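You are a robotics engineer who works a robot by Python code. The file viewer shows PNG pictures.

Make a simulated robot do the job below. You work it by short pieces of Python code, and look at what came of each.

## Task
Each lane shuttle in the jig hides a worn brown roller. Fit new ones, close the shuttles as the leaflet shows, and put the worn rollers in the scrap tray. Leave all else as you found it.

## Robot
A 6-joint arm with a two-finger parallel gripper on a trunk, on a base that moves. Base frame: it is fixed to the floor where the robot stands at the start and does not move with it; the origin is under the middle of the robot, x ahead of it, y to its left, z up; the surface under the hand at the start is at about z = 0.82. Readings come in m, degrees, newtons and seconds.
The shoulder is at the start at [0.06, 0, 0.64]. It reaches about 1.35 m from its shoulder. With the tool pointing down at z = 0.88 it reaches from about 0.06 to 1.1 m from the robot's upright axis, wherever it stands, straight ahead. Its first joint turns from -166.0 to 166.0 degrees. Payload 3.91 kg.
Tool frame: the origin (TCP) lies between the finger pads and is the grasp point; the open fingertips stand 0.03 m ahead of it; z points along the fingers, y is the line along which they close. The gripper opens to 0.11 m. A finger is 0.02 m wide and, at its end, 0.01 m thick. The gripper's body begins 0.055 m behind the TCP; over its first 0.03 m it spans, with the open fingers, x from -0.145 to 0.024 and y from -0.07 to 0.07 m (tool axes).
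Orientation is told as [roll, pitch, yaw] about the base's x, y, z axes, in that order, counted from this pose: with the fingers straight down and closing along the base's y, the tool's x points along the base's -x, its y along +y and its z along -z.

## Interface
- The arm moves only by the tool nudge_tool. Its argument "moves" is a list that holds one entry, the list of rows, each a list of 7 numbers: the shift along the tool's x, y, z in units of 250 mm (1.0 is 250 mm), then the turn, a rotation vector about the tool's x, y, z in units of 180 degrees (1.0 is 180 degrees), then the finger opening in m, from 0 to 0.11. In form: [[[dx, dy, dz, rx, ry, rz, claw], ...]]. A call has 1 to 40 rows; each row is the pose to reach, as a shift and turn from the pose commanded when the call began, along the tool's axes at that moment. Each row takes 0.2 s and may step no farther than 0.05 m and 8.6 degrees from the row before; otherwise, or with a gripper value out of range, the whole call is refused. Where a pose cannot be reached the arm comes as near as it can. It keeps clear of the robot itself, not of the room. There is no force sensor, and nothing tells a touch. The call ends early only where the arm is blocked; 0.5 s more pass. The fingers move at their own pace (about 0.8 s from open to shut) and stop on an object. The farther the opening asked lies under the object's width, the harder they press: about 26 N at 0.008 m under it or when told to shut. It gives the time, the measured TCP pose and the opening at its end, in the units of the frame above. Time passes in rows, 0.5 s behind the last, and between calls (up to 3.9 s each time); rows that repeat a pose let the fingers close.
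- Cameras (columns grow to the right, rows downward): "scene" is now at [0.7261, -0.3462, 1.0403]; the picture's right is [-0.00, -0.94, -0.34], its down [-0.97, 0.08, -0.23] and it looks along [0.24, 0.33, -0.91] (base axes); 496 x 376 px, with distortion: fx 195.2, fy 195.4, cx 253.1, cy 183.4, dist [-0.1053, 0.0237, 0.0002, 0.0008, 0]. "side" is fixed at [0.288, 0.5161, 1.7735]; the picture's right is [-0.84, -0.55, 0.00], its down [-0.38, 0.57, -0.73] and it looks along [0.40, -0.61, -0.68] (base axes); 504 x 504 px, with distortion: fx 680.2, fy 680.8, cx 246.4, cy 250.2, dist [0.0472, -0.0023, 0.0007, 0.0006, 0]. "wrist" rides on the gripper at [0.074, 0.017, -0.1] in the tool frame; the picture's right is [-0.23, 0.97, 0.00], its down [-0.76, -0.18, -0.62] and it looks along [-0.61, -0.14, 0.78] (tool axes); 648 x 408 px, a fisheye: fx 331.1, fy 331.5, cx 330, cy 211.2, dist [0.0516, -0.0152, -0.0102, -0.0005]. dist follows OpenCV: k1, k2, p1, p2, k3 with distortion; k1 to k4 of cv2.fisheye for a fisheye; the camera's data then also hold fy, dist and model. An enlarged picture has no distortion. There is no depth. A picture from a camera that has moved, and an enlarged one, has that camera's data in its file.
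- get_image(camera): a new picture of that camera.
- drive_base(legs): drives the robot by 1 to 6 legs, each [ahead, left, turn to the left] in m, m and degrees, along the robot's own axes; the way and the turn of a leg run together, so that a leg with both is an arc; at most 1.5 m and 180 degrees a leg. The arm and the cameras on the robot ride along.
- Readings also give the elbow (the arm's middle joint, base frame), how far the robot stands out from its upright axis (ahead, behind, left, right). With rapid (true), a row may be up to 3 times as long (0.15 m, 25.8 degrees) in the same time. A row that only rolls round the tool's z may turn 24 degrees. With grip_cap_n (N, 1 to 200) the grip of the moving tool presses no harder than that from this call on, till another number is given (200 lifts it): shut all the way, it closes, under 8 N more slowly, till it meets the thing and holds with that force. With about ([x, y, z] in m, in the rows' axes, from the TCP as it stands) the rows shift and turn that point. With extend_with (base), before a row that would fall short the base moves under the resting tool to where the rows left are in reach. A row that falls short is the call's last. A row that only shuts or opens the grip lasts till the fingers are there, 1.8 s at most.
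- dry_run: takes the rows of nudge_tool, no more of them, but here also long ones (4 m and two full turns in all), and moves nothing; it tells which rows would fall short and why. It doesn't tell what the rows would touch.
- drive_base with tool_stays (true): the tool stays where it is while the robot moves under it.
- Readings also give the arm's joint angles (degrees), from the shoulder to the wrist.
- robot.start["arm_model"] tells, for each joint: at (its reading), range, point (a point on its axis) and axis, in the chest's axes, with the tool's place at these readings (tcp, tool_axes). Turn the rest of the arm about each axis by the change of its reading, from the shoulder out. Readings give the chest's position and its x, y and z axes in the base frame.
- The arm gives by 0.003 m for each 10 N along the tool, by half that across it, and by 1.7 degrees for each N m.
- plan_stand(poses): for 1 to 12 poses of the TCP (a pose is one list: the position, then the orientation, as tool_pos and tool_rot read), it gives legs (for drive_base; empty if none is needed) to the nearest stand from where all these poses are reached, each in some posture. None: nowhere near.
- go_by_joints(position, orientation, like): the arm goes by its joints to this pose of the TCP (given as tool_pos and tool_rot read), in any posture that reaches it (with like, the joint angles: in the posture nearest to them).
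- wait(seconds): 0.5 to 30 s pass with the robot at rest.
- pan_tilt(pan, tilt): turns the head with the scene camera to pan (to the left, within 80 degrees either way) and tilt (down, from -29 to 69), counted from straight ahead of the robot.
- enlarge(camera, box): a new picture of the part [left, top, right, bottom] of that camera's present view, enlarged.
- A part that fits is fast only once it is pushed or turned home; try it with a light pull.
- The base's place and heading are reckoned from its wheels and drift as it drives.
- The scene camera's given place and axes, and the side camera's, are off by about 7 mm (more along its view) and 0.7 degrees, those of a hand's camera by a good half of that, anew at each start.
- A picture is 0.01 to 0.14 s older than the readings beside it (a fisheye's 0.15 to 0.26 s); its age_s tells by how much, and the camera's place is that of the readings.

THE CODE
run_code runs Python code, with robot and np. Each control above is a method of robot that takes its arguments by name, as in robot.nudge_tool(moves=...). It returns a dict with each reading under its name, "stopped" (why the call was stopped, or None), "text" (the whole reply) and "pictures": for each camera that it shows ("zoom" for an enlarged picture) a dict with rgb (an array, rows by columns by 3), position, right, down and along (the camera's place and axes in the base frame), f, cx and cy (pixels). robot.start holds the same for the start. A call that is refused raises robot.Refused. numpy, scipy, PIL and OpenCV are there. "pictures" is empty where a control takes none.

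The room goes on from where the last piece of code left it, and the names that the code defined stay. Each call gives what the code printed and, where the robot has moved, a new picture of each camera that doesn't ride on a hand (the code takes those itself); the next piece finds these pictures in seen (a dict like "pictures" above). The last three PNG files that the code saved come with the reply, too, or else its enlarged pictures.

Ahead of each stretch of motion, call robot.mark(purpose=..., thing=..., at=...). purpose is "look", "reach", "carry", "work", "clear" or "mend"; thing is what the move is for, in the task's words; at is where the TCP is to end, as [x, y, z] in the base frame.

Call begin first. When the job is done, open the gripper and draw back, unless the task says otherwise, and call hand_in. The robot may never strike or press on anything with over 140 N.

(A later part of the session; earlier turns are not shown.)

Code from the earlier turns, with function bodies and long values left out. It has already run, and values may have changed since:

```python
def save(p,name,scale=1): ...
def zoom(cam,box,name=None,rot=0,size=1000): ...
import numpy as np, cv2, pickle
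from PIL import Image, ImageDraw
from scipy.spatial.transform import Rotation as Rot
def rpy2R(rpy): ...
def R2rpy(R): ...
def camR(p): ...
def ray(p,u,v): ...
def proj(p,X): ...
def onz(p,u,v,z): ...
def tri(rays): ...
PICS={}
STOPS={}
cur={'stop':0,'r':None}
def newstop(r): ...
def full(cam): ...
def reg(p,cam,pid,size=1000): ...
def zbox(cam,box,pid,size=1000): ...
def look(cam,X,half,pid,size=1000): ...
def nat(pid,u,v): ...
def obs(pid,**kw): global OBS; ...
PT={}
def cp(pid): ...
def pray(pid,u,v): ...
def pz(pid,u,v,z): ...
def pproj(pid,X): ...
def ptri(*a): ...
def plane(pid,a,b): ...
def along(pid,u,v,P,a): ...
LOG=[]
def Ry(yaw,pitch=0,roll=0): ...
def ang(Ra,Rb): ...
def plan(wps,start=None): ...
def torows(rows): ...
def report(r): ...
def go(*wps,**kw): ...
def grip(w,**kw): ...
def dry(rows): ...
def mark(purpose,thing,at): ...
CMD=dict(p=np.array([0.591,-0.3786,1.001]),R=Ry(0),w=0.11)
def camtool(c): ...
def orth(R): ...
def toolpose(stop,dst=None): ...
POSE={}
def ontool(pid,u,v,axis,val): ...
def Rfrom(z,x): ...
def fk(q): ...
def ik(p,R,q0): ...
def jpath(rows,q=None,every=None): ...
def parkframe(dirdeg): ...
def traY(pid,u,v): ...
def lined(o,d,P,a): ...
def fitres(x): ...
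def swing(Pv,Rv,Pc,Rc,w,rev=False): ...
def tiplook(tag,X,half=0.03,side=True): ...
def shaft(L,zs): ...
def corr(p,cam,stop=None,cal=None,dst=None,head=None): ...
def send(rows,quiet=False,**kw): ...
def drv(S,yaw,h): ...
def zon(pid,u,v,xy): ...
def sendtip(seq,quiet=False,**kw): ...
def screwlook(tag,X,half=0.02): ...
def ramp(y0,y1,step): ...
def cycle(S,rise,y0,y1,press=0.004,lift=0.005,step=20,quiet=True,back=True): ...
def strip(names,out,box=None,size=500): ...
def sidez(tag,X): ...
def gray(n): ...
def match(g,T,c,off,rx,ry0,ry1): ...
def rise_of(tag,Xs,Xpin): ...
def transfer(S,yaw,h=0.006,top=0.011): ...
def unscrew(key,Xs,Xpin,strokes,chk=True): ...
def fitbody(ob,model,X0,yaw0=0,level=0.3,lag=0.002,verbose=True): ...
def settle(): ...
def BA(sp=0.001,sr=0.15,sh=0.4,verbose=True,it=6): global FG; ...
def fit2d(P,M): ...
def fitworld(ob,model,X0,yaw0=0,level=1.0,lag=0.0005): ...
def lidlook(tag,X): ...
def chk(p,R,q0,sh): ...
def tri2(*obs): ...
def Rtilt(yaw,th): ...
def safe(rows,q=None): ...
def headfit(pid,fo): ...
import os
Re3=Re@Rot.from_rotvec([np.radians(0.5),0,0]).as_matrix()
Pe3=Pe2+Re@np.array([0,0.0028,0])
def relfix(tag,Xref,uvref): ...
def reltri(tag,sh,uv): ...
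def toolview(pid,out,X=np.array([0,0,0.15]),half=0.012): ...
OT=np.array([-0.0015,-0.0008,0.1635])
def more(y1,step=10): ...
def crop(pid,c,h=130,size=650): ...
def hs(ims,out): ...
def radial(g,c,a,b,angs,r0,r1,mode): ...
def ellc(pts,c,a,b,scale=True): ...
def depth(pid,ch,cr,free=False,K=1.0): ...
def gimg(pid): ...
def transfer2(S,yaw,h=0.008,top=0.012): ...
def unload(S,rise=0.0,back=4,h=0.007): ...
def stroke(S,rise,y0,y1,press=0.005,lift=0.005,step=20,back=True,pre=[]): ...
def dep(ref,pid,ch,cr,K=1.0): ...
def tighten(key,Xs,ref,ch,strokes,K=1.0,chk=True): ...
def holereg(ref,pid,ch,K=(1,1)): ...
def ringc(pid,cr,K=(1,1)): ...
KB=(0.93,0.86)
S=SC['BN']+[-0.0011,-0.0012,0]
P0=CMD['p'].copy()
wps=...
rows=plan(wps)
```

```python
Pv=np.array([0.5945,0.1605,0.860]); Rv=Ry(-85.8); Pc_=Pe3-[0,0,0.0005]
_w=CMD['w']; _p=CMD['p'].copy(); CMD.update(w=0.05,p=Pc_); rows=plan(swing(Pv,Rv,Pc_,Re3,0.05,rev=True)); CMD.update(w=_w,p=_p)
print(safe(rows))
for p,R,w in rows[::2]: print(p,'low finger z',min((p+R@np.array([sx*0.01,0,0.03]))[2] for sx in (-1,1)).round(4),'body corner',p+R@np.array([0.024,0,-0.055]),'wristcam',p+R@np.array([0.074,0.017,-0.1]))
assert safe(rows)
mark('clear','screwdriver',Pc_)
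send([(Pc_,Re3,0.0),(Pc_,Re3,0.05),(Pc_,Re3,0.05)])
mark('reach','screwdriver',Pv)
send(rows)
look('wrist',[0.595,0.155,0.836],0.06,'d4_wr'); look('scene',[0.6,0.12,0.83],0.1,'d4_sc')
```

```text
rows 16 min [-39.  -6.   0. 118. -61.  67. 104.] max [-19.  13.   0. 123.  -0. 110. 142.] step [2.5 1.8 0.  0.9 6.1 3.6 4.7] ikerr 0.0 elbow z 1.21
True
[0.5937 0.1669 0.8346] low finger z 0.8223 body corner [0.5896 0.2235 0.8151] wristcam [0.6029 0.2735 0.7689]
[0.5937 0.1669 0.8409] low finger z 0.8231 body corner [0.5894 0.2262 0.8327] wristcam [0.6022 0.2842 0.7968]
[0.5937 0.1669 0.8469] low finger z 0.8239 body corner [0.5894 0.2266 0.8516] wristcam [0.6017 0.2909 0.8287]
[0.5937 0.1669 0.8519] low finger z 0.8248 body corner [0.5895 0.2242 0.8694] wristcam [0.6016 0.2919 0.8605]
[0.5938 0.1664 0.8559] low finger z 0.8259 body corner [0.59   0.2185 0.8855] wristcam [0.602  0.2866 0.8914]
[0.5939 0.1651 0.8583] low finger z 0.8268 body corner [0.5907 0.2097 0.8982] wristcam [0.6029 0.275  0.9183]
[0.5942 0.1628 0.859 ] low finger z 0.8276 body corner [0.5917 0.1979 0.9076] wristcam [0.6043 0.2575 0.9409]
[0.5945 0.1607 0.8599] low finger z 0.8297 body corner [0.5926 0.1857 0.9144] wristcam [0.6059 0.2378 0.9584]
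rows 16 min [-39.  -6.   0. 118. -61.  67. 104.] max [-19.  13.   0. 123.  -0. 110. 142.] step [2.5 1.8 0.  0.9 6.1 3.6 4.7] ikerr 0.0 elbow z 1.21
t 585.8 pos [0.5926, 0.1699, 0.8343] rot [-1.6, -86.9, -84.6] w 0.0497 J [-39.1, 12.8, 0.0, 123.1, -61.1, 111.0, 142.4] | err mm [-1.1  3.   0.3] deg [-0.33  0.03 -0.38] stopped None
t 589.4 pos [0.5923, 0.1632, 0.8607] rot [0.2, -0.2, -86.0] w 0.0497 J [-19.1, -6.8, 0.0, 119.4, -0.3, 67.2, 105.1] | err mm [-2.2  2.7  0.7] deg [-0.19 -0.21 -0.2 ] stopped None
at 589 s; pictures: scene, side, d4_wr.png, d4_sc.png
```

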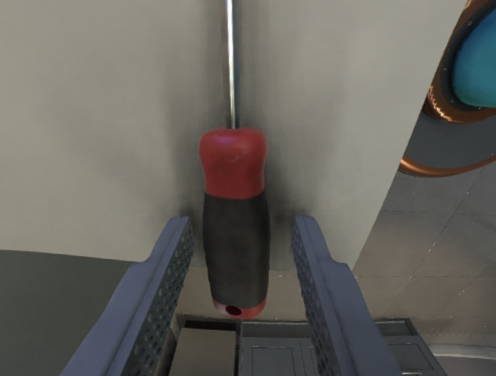

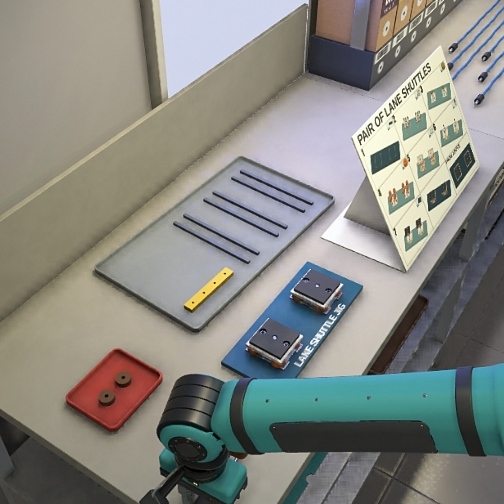

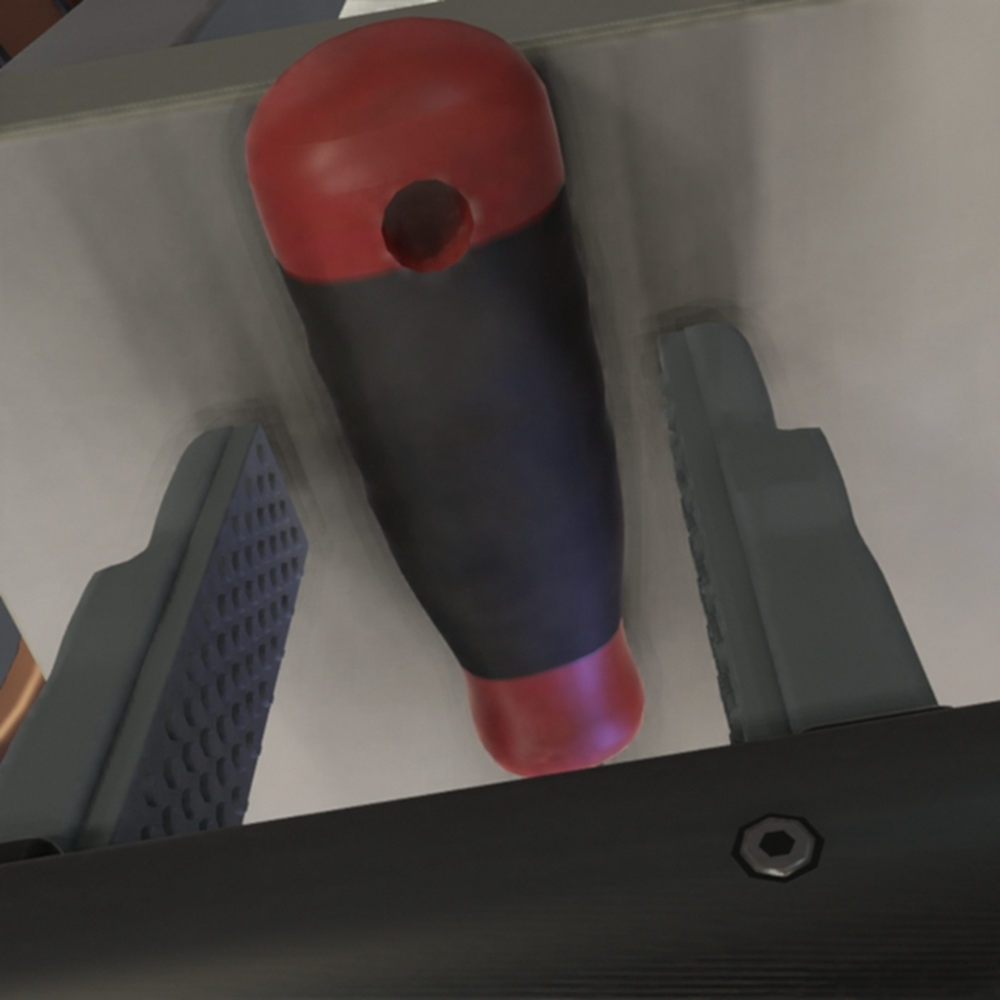

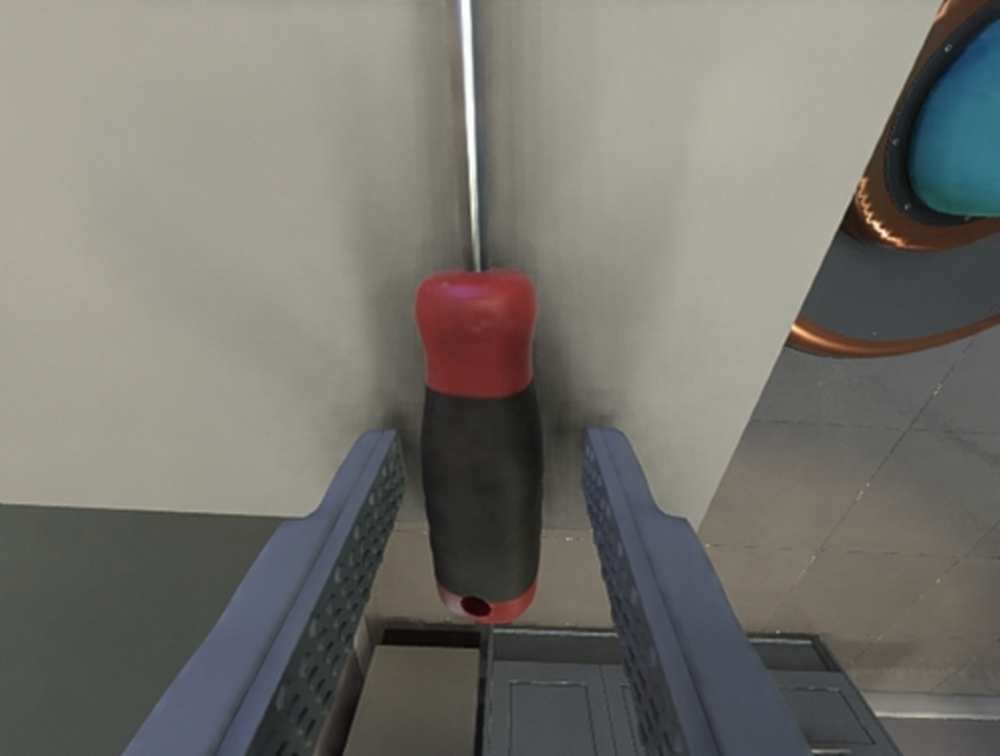

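```python
Pg_=Pv+Rv@np.array([0,0.0025,0])-[0,0,0.001]
Ph_,Rh_=POSE['drv_home']; Ph_=np.array([Ph_[0]-0.006,Ph_[1]-0.0027,Pg_[2]+0.001])
def Rlean(yaw,f): return Ry(yaw)@Rot.from_rotvec(f*Rot.from_matrix(Ry(102.4).T@Rh_).as_rotvec()).as_matrix()
wps=[dict(p=Pg_+[0,0,0.035],R=Rv,w=0.0,v=0.07),dict(p=np.array([0.655,0.115,0.935]),R=Ry(-52),w=0.0,v=0.15,wv=38),dict(p=np.array([0.78,0.04,0.94]),R=Ry(18),w=0.0,v=0.15,wv=40),
     dict(p=np.array([0.92,-0.01,0.935]),R=Rlean(80,0.5),w=0.0,v=0.15,wv=40),dict(p=np.array([1.025,-0.0236,0.915]),R=Rh_,w=0.0,v=0.14,wv=36),dict(p=Ph_+[-0.002,0,0.018],R=Rh_,w=0.0,v=0.08),dict(p=Ph_,R=Rh_,w=0.0,v=0.03)]
_c=dict(CMD); CMD.update(p=Pg_,w=0.0); rows=plan(wps); CMD.update(_c)
assert safe(rows)
print('max x of tip, head',max((p+R@np.array([-0.16,0,0.03]))[0] for p,R,w in rows),max((p+R@np.array([-0.145,s*0.05,-0.06]))[0] for p,R,w in rows for s in (-1,1)))
mark('reach','screwdriver',Pg_)
send([(Pg_,Rv,0.045),(Pg_,Rv,0.0)]); 
if cur['r']['width']>0.034: grip(0.0)
print('width',cur['r']['width']); assert 0.029<cur['r']['width']<0.034
mark('carry','screwdriver',Ph_)
send(rows)
look('side',[1.045,0.03,0.83],0.13,'d5_sd'); look('wrist',[1.06,-0.04,0.836],0.06,'d5_wr'); print(cur['r']['elbow'])
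```

```text
rows 36 min [ -18.   -7.    0.   68.   -1.   67. -105.] max [  2.  32.   0. 119.   3.  77. 104.] step [1.5 2.4 0.  3.  0.9 1.5 9.1] ikerr 0.0 elbow z 1.121
max x of tip, head 1.0208208719276268 1.0568713895494248
t 590.6 pos [0.5949, 0.1636, 0.8608] rot [-0.3, -0.2, -86.0] w 0.0327 J [-18.9, -6.4, 0.0, 119.0, -0.2, 67.6, 105.0] | err mm [-2.1  2.9  1.8] deg [-0.22  0.28 -0.2 ] stopped None
width 0.0327
t 598.7 pos [1.0492, -0.0219, 0.8615] rot [-10.4, 0.2, 102.1] w 0.0327 J [1.9, 30.8, 0.0, 70.0, 2.6, 68.8, -104.8] | err mm [-0.9  1.7  1.5] deg [-0.11 -0.43 -0.31] stopped None
[0.4649, -0.009, 1.1262]
at 599 s; pictures: scene, side, d5_sd.png, d5_wr.png
```

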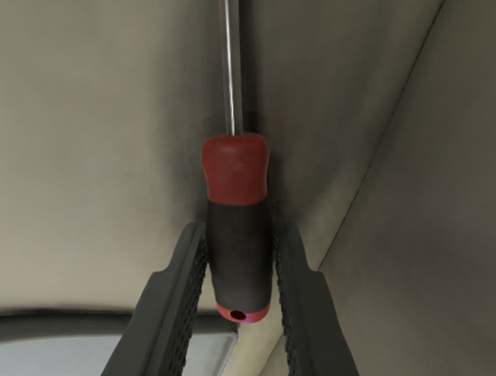

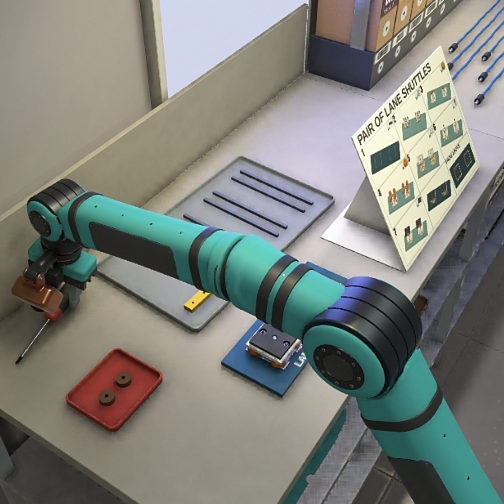

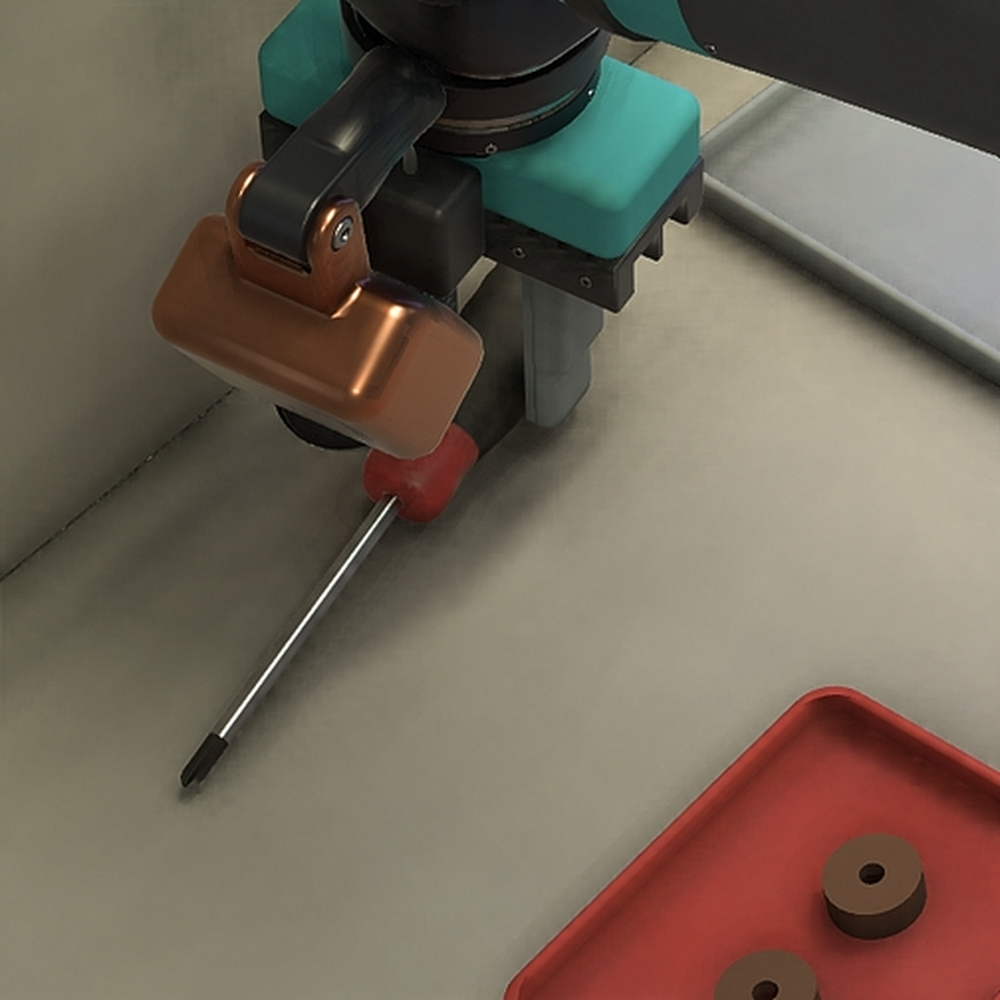

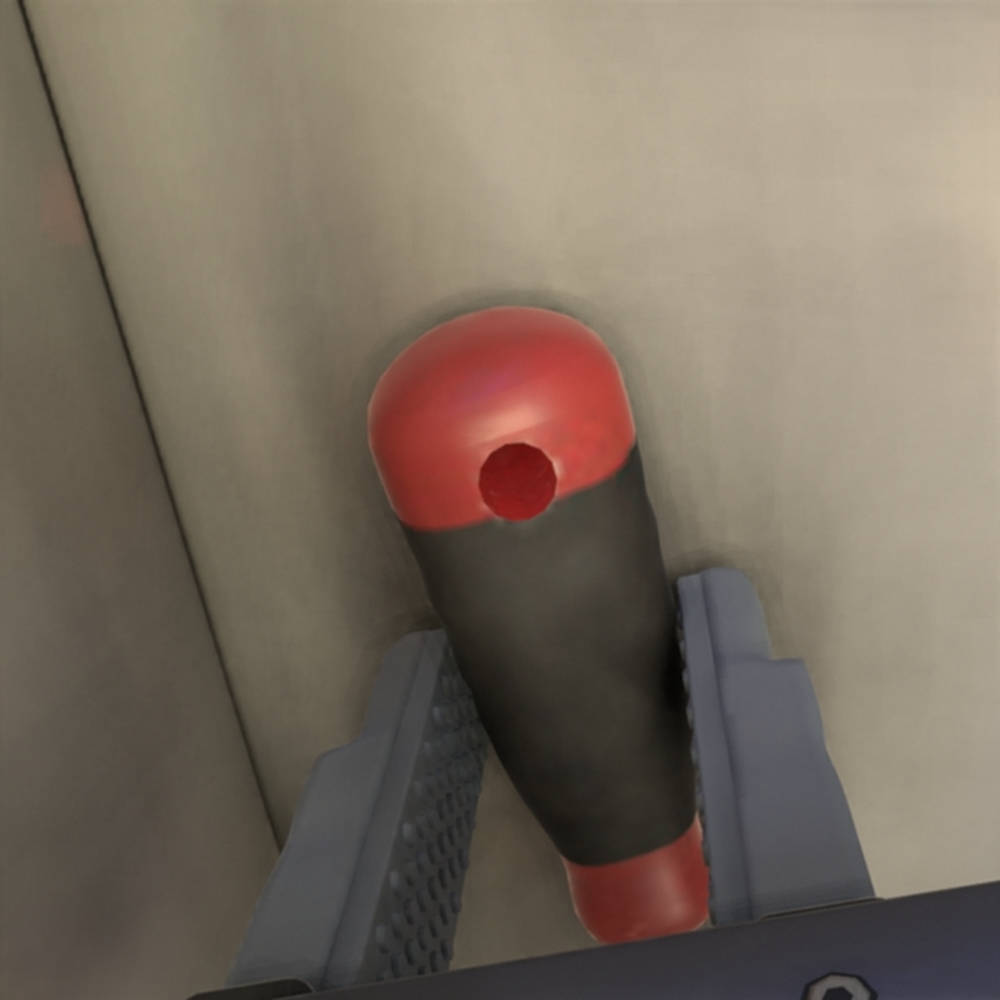

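```python
Pq=Ph_-[0,0,0.0012]; Pend=np.array([0.86,-0.03,1.02])
mark('clear','screwdriver',Pend)
send([(Pq,Rh_,0.0),(Pq,Rh_,0.048),(Pq,Rh_,0.048)])
up=-Rh_[:,2]
rows=plan([dict(p=Pq+up*0.04,R=Rh_,w=0.05,v=0.07),dict(p=Pq+up*0.08+[-0.03,0,0],R=Rh_,w=0.07,v=0.12),dict(p=Pend,R=Ry(102.4),w=0.1,v=0.16)])
assert safe(rows); send(rows)
look('side',[1.045,0.03,0.83],0.14,'z_drv'); print(pproj('z_drv',PT['dtip']),pproj('z_drv',PT['dhole']))
look('wrist',[0.665,-0.214,0.85],0.16,'z_jig'); look('scene',[0.94,0.05,0.83],0.16,'z_sc')
```

```text
t 599.6 pos [1.0485, -0.0201, 0.8598] rot [-10.3, 0.2, 102.1] w 0.0479 J [1.8, 30.8, 0.0, 70.2, 2.6, 68.7, -104.7] | err mm [-1.6  3.5  1. ] deg [-0.13 -0.34 -0.31] stopped None
rows 13 min [   2.   15.    0.   67.   -0.   69. -105.] max [   2.   32.    0.   78.    3.   87. -105.] step [0.1 2.2 0.  1.7 0.5 2.5 0.1] ikerr 0.0 elbow z 1.121
t 603.1 pos [0.8586, -0.0289, 1.0199] rot [-0.2, 0.2, 102.3] w 0.0998 J [2.1, 13.9, 0.0, 78.3, -0.1, 87.3, -104.4] | err mm [-1.4  1.1 -0.1] deg [-0.15 -0.24 -0.1 ] stopped None
[146.1475 762.3055] [494.3676 264.6481]
at 603 s; pictures: scene, side, z_drv.png, z_jig.png, z_sc.png
```

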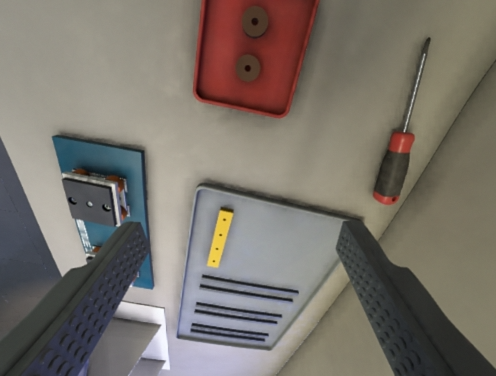

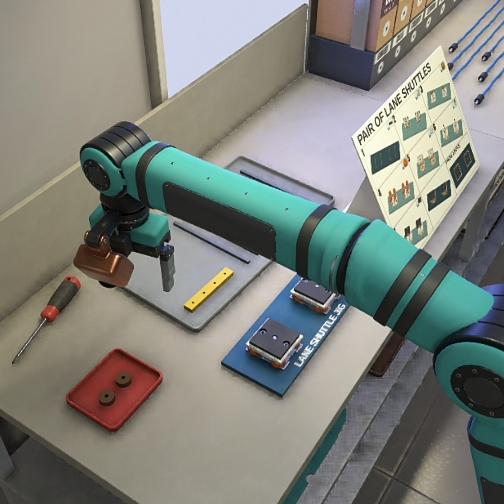

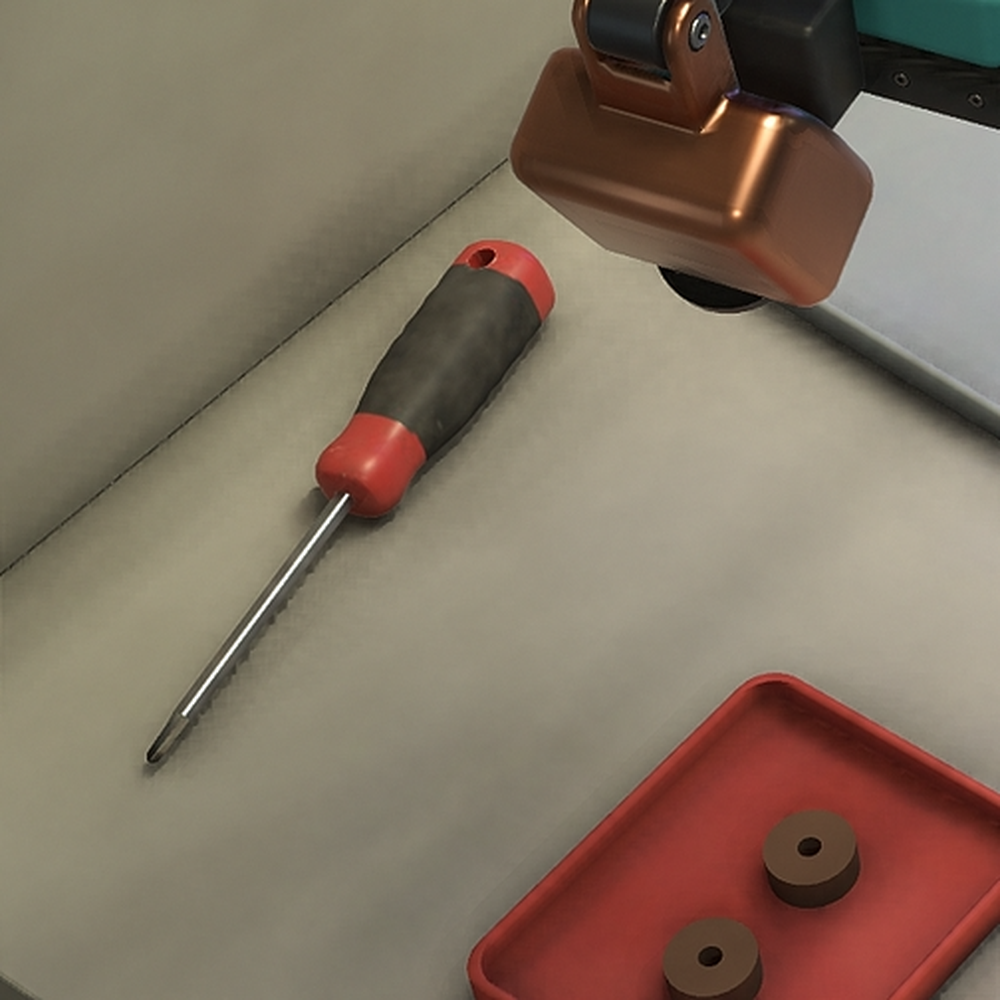

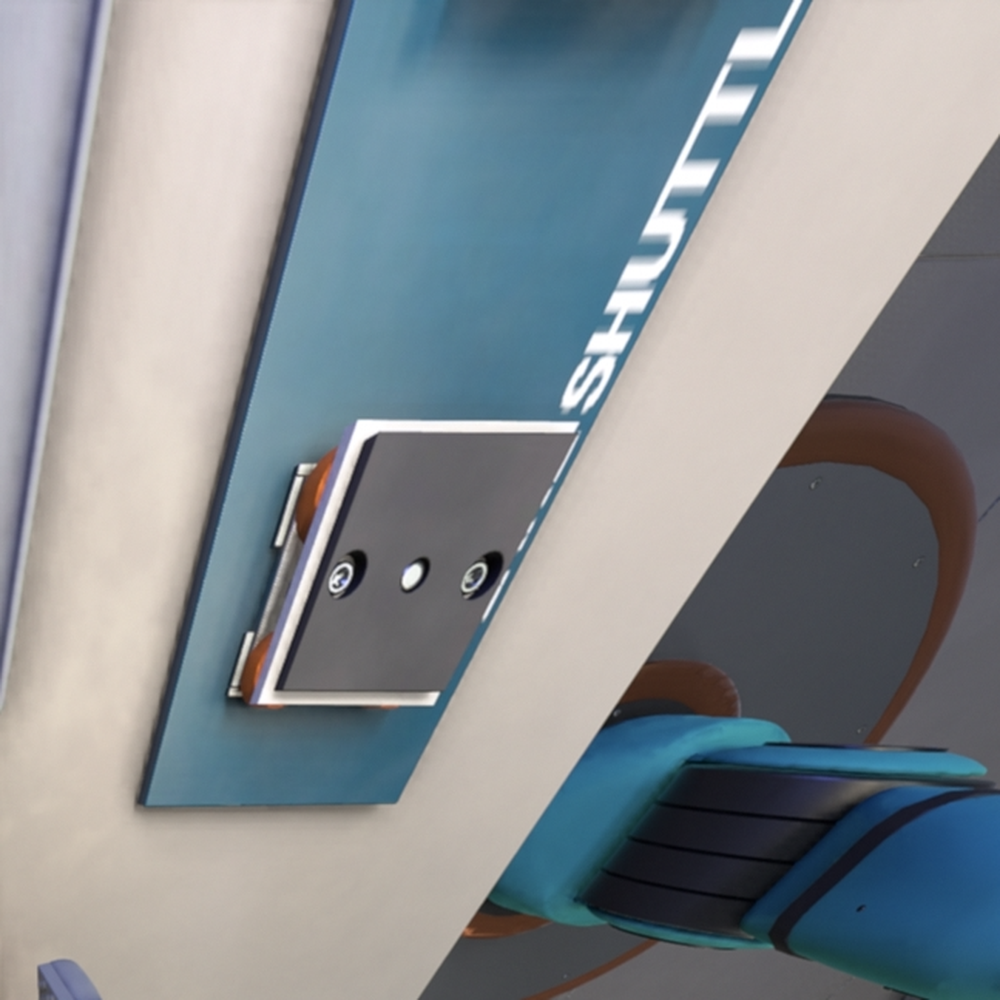

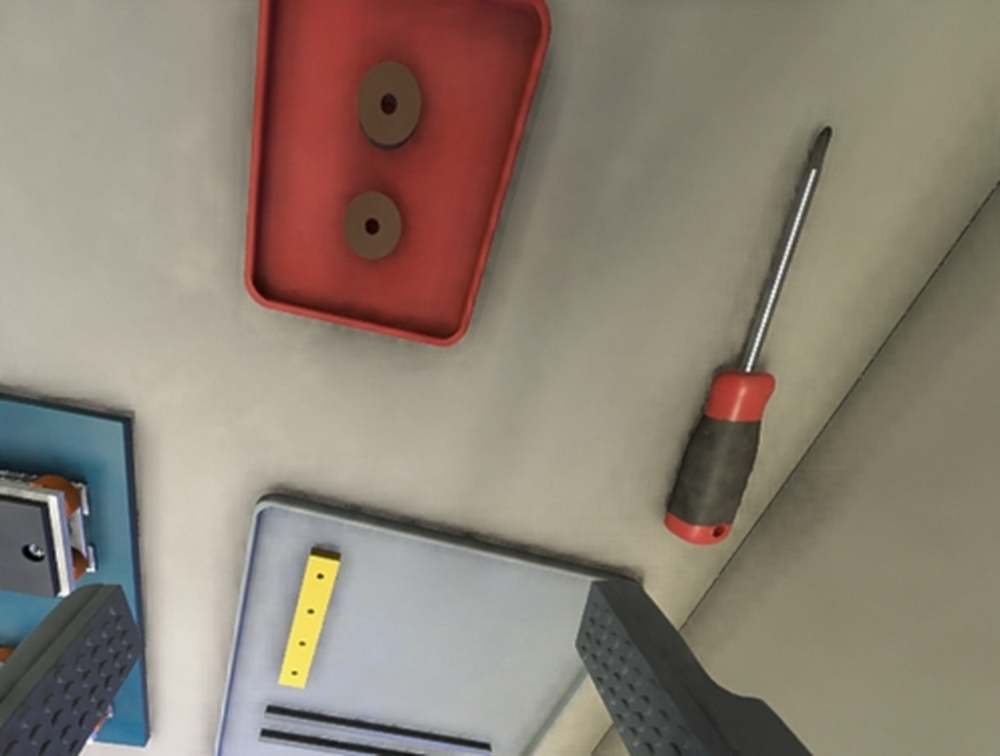

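```python
a=robot.start['pictures']['side']['rgb']; b=seen['side']['rgb']
m=(0.5*a.astype(float)+0.5*b).astype(np.uint8)
Image.fromarray(np.hstack([a,b,m])).resize((1512*4//3,504*4//3),Image.LANCZOS).save('final.png')
look('side',[0.665,-0.214,0.85],0.14,'z_both'); print(cur['r']['width'],cur['r']['tool_pos'])
```

```text
0.0998 [0.8586, -0.0289, 1.0199]
at 603 s; pictures: z_both.png
```

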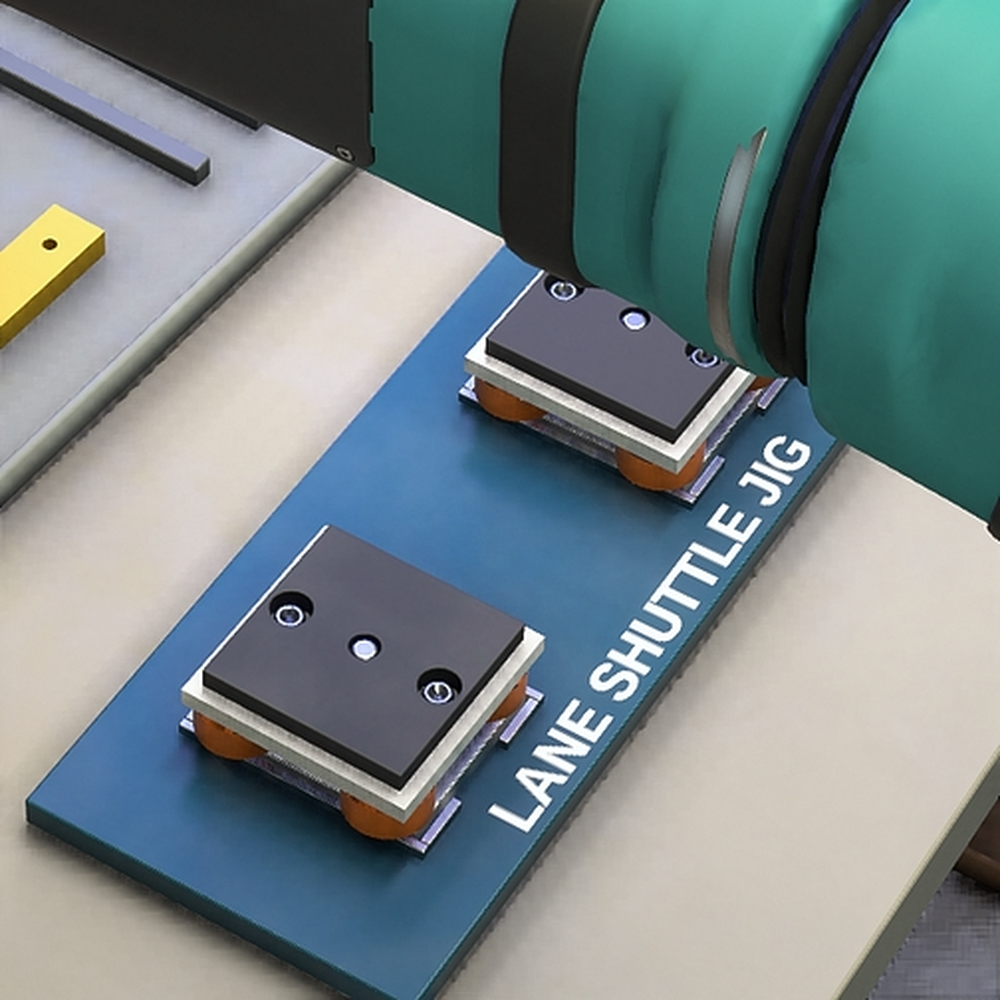

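View /workdir/runs/start0/final.png

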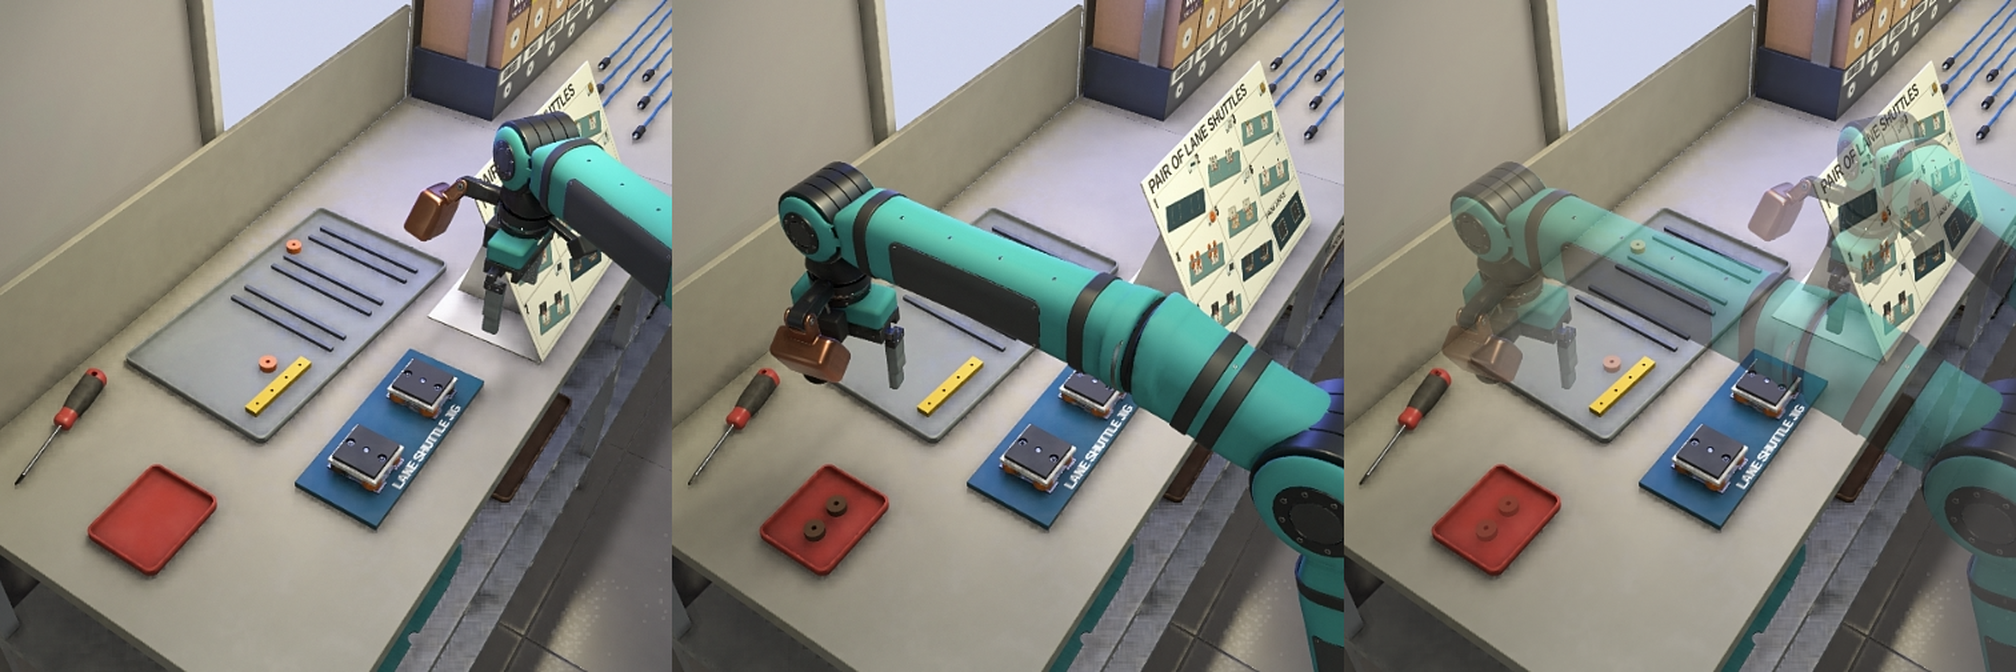

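Request:
hand_in()

```text
Handed in.
```

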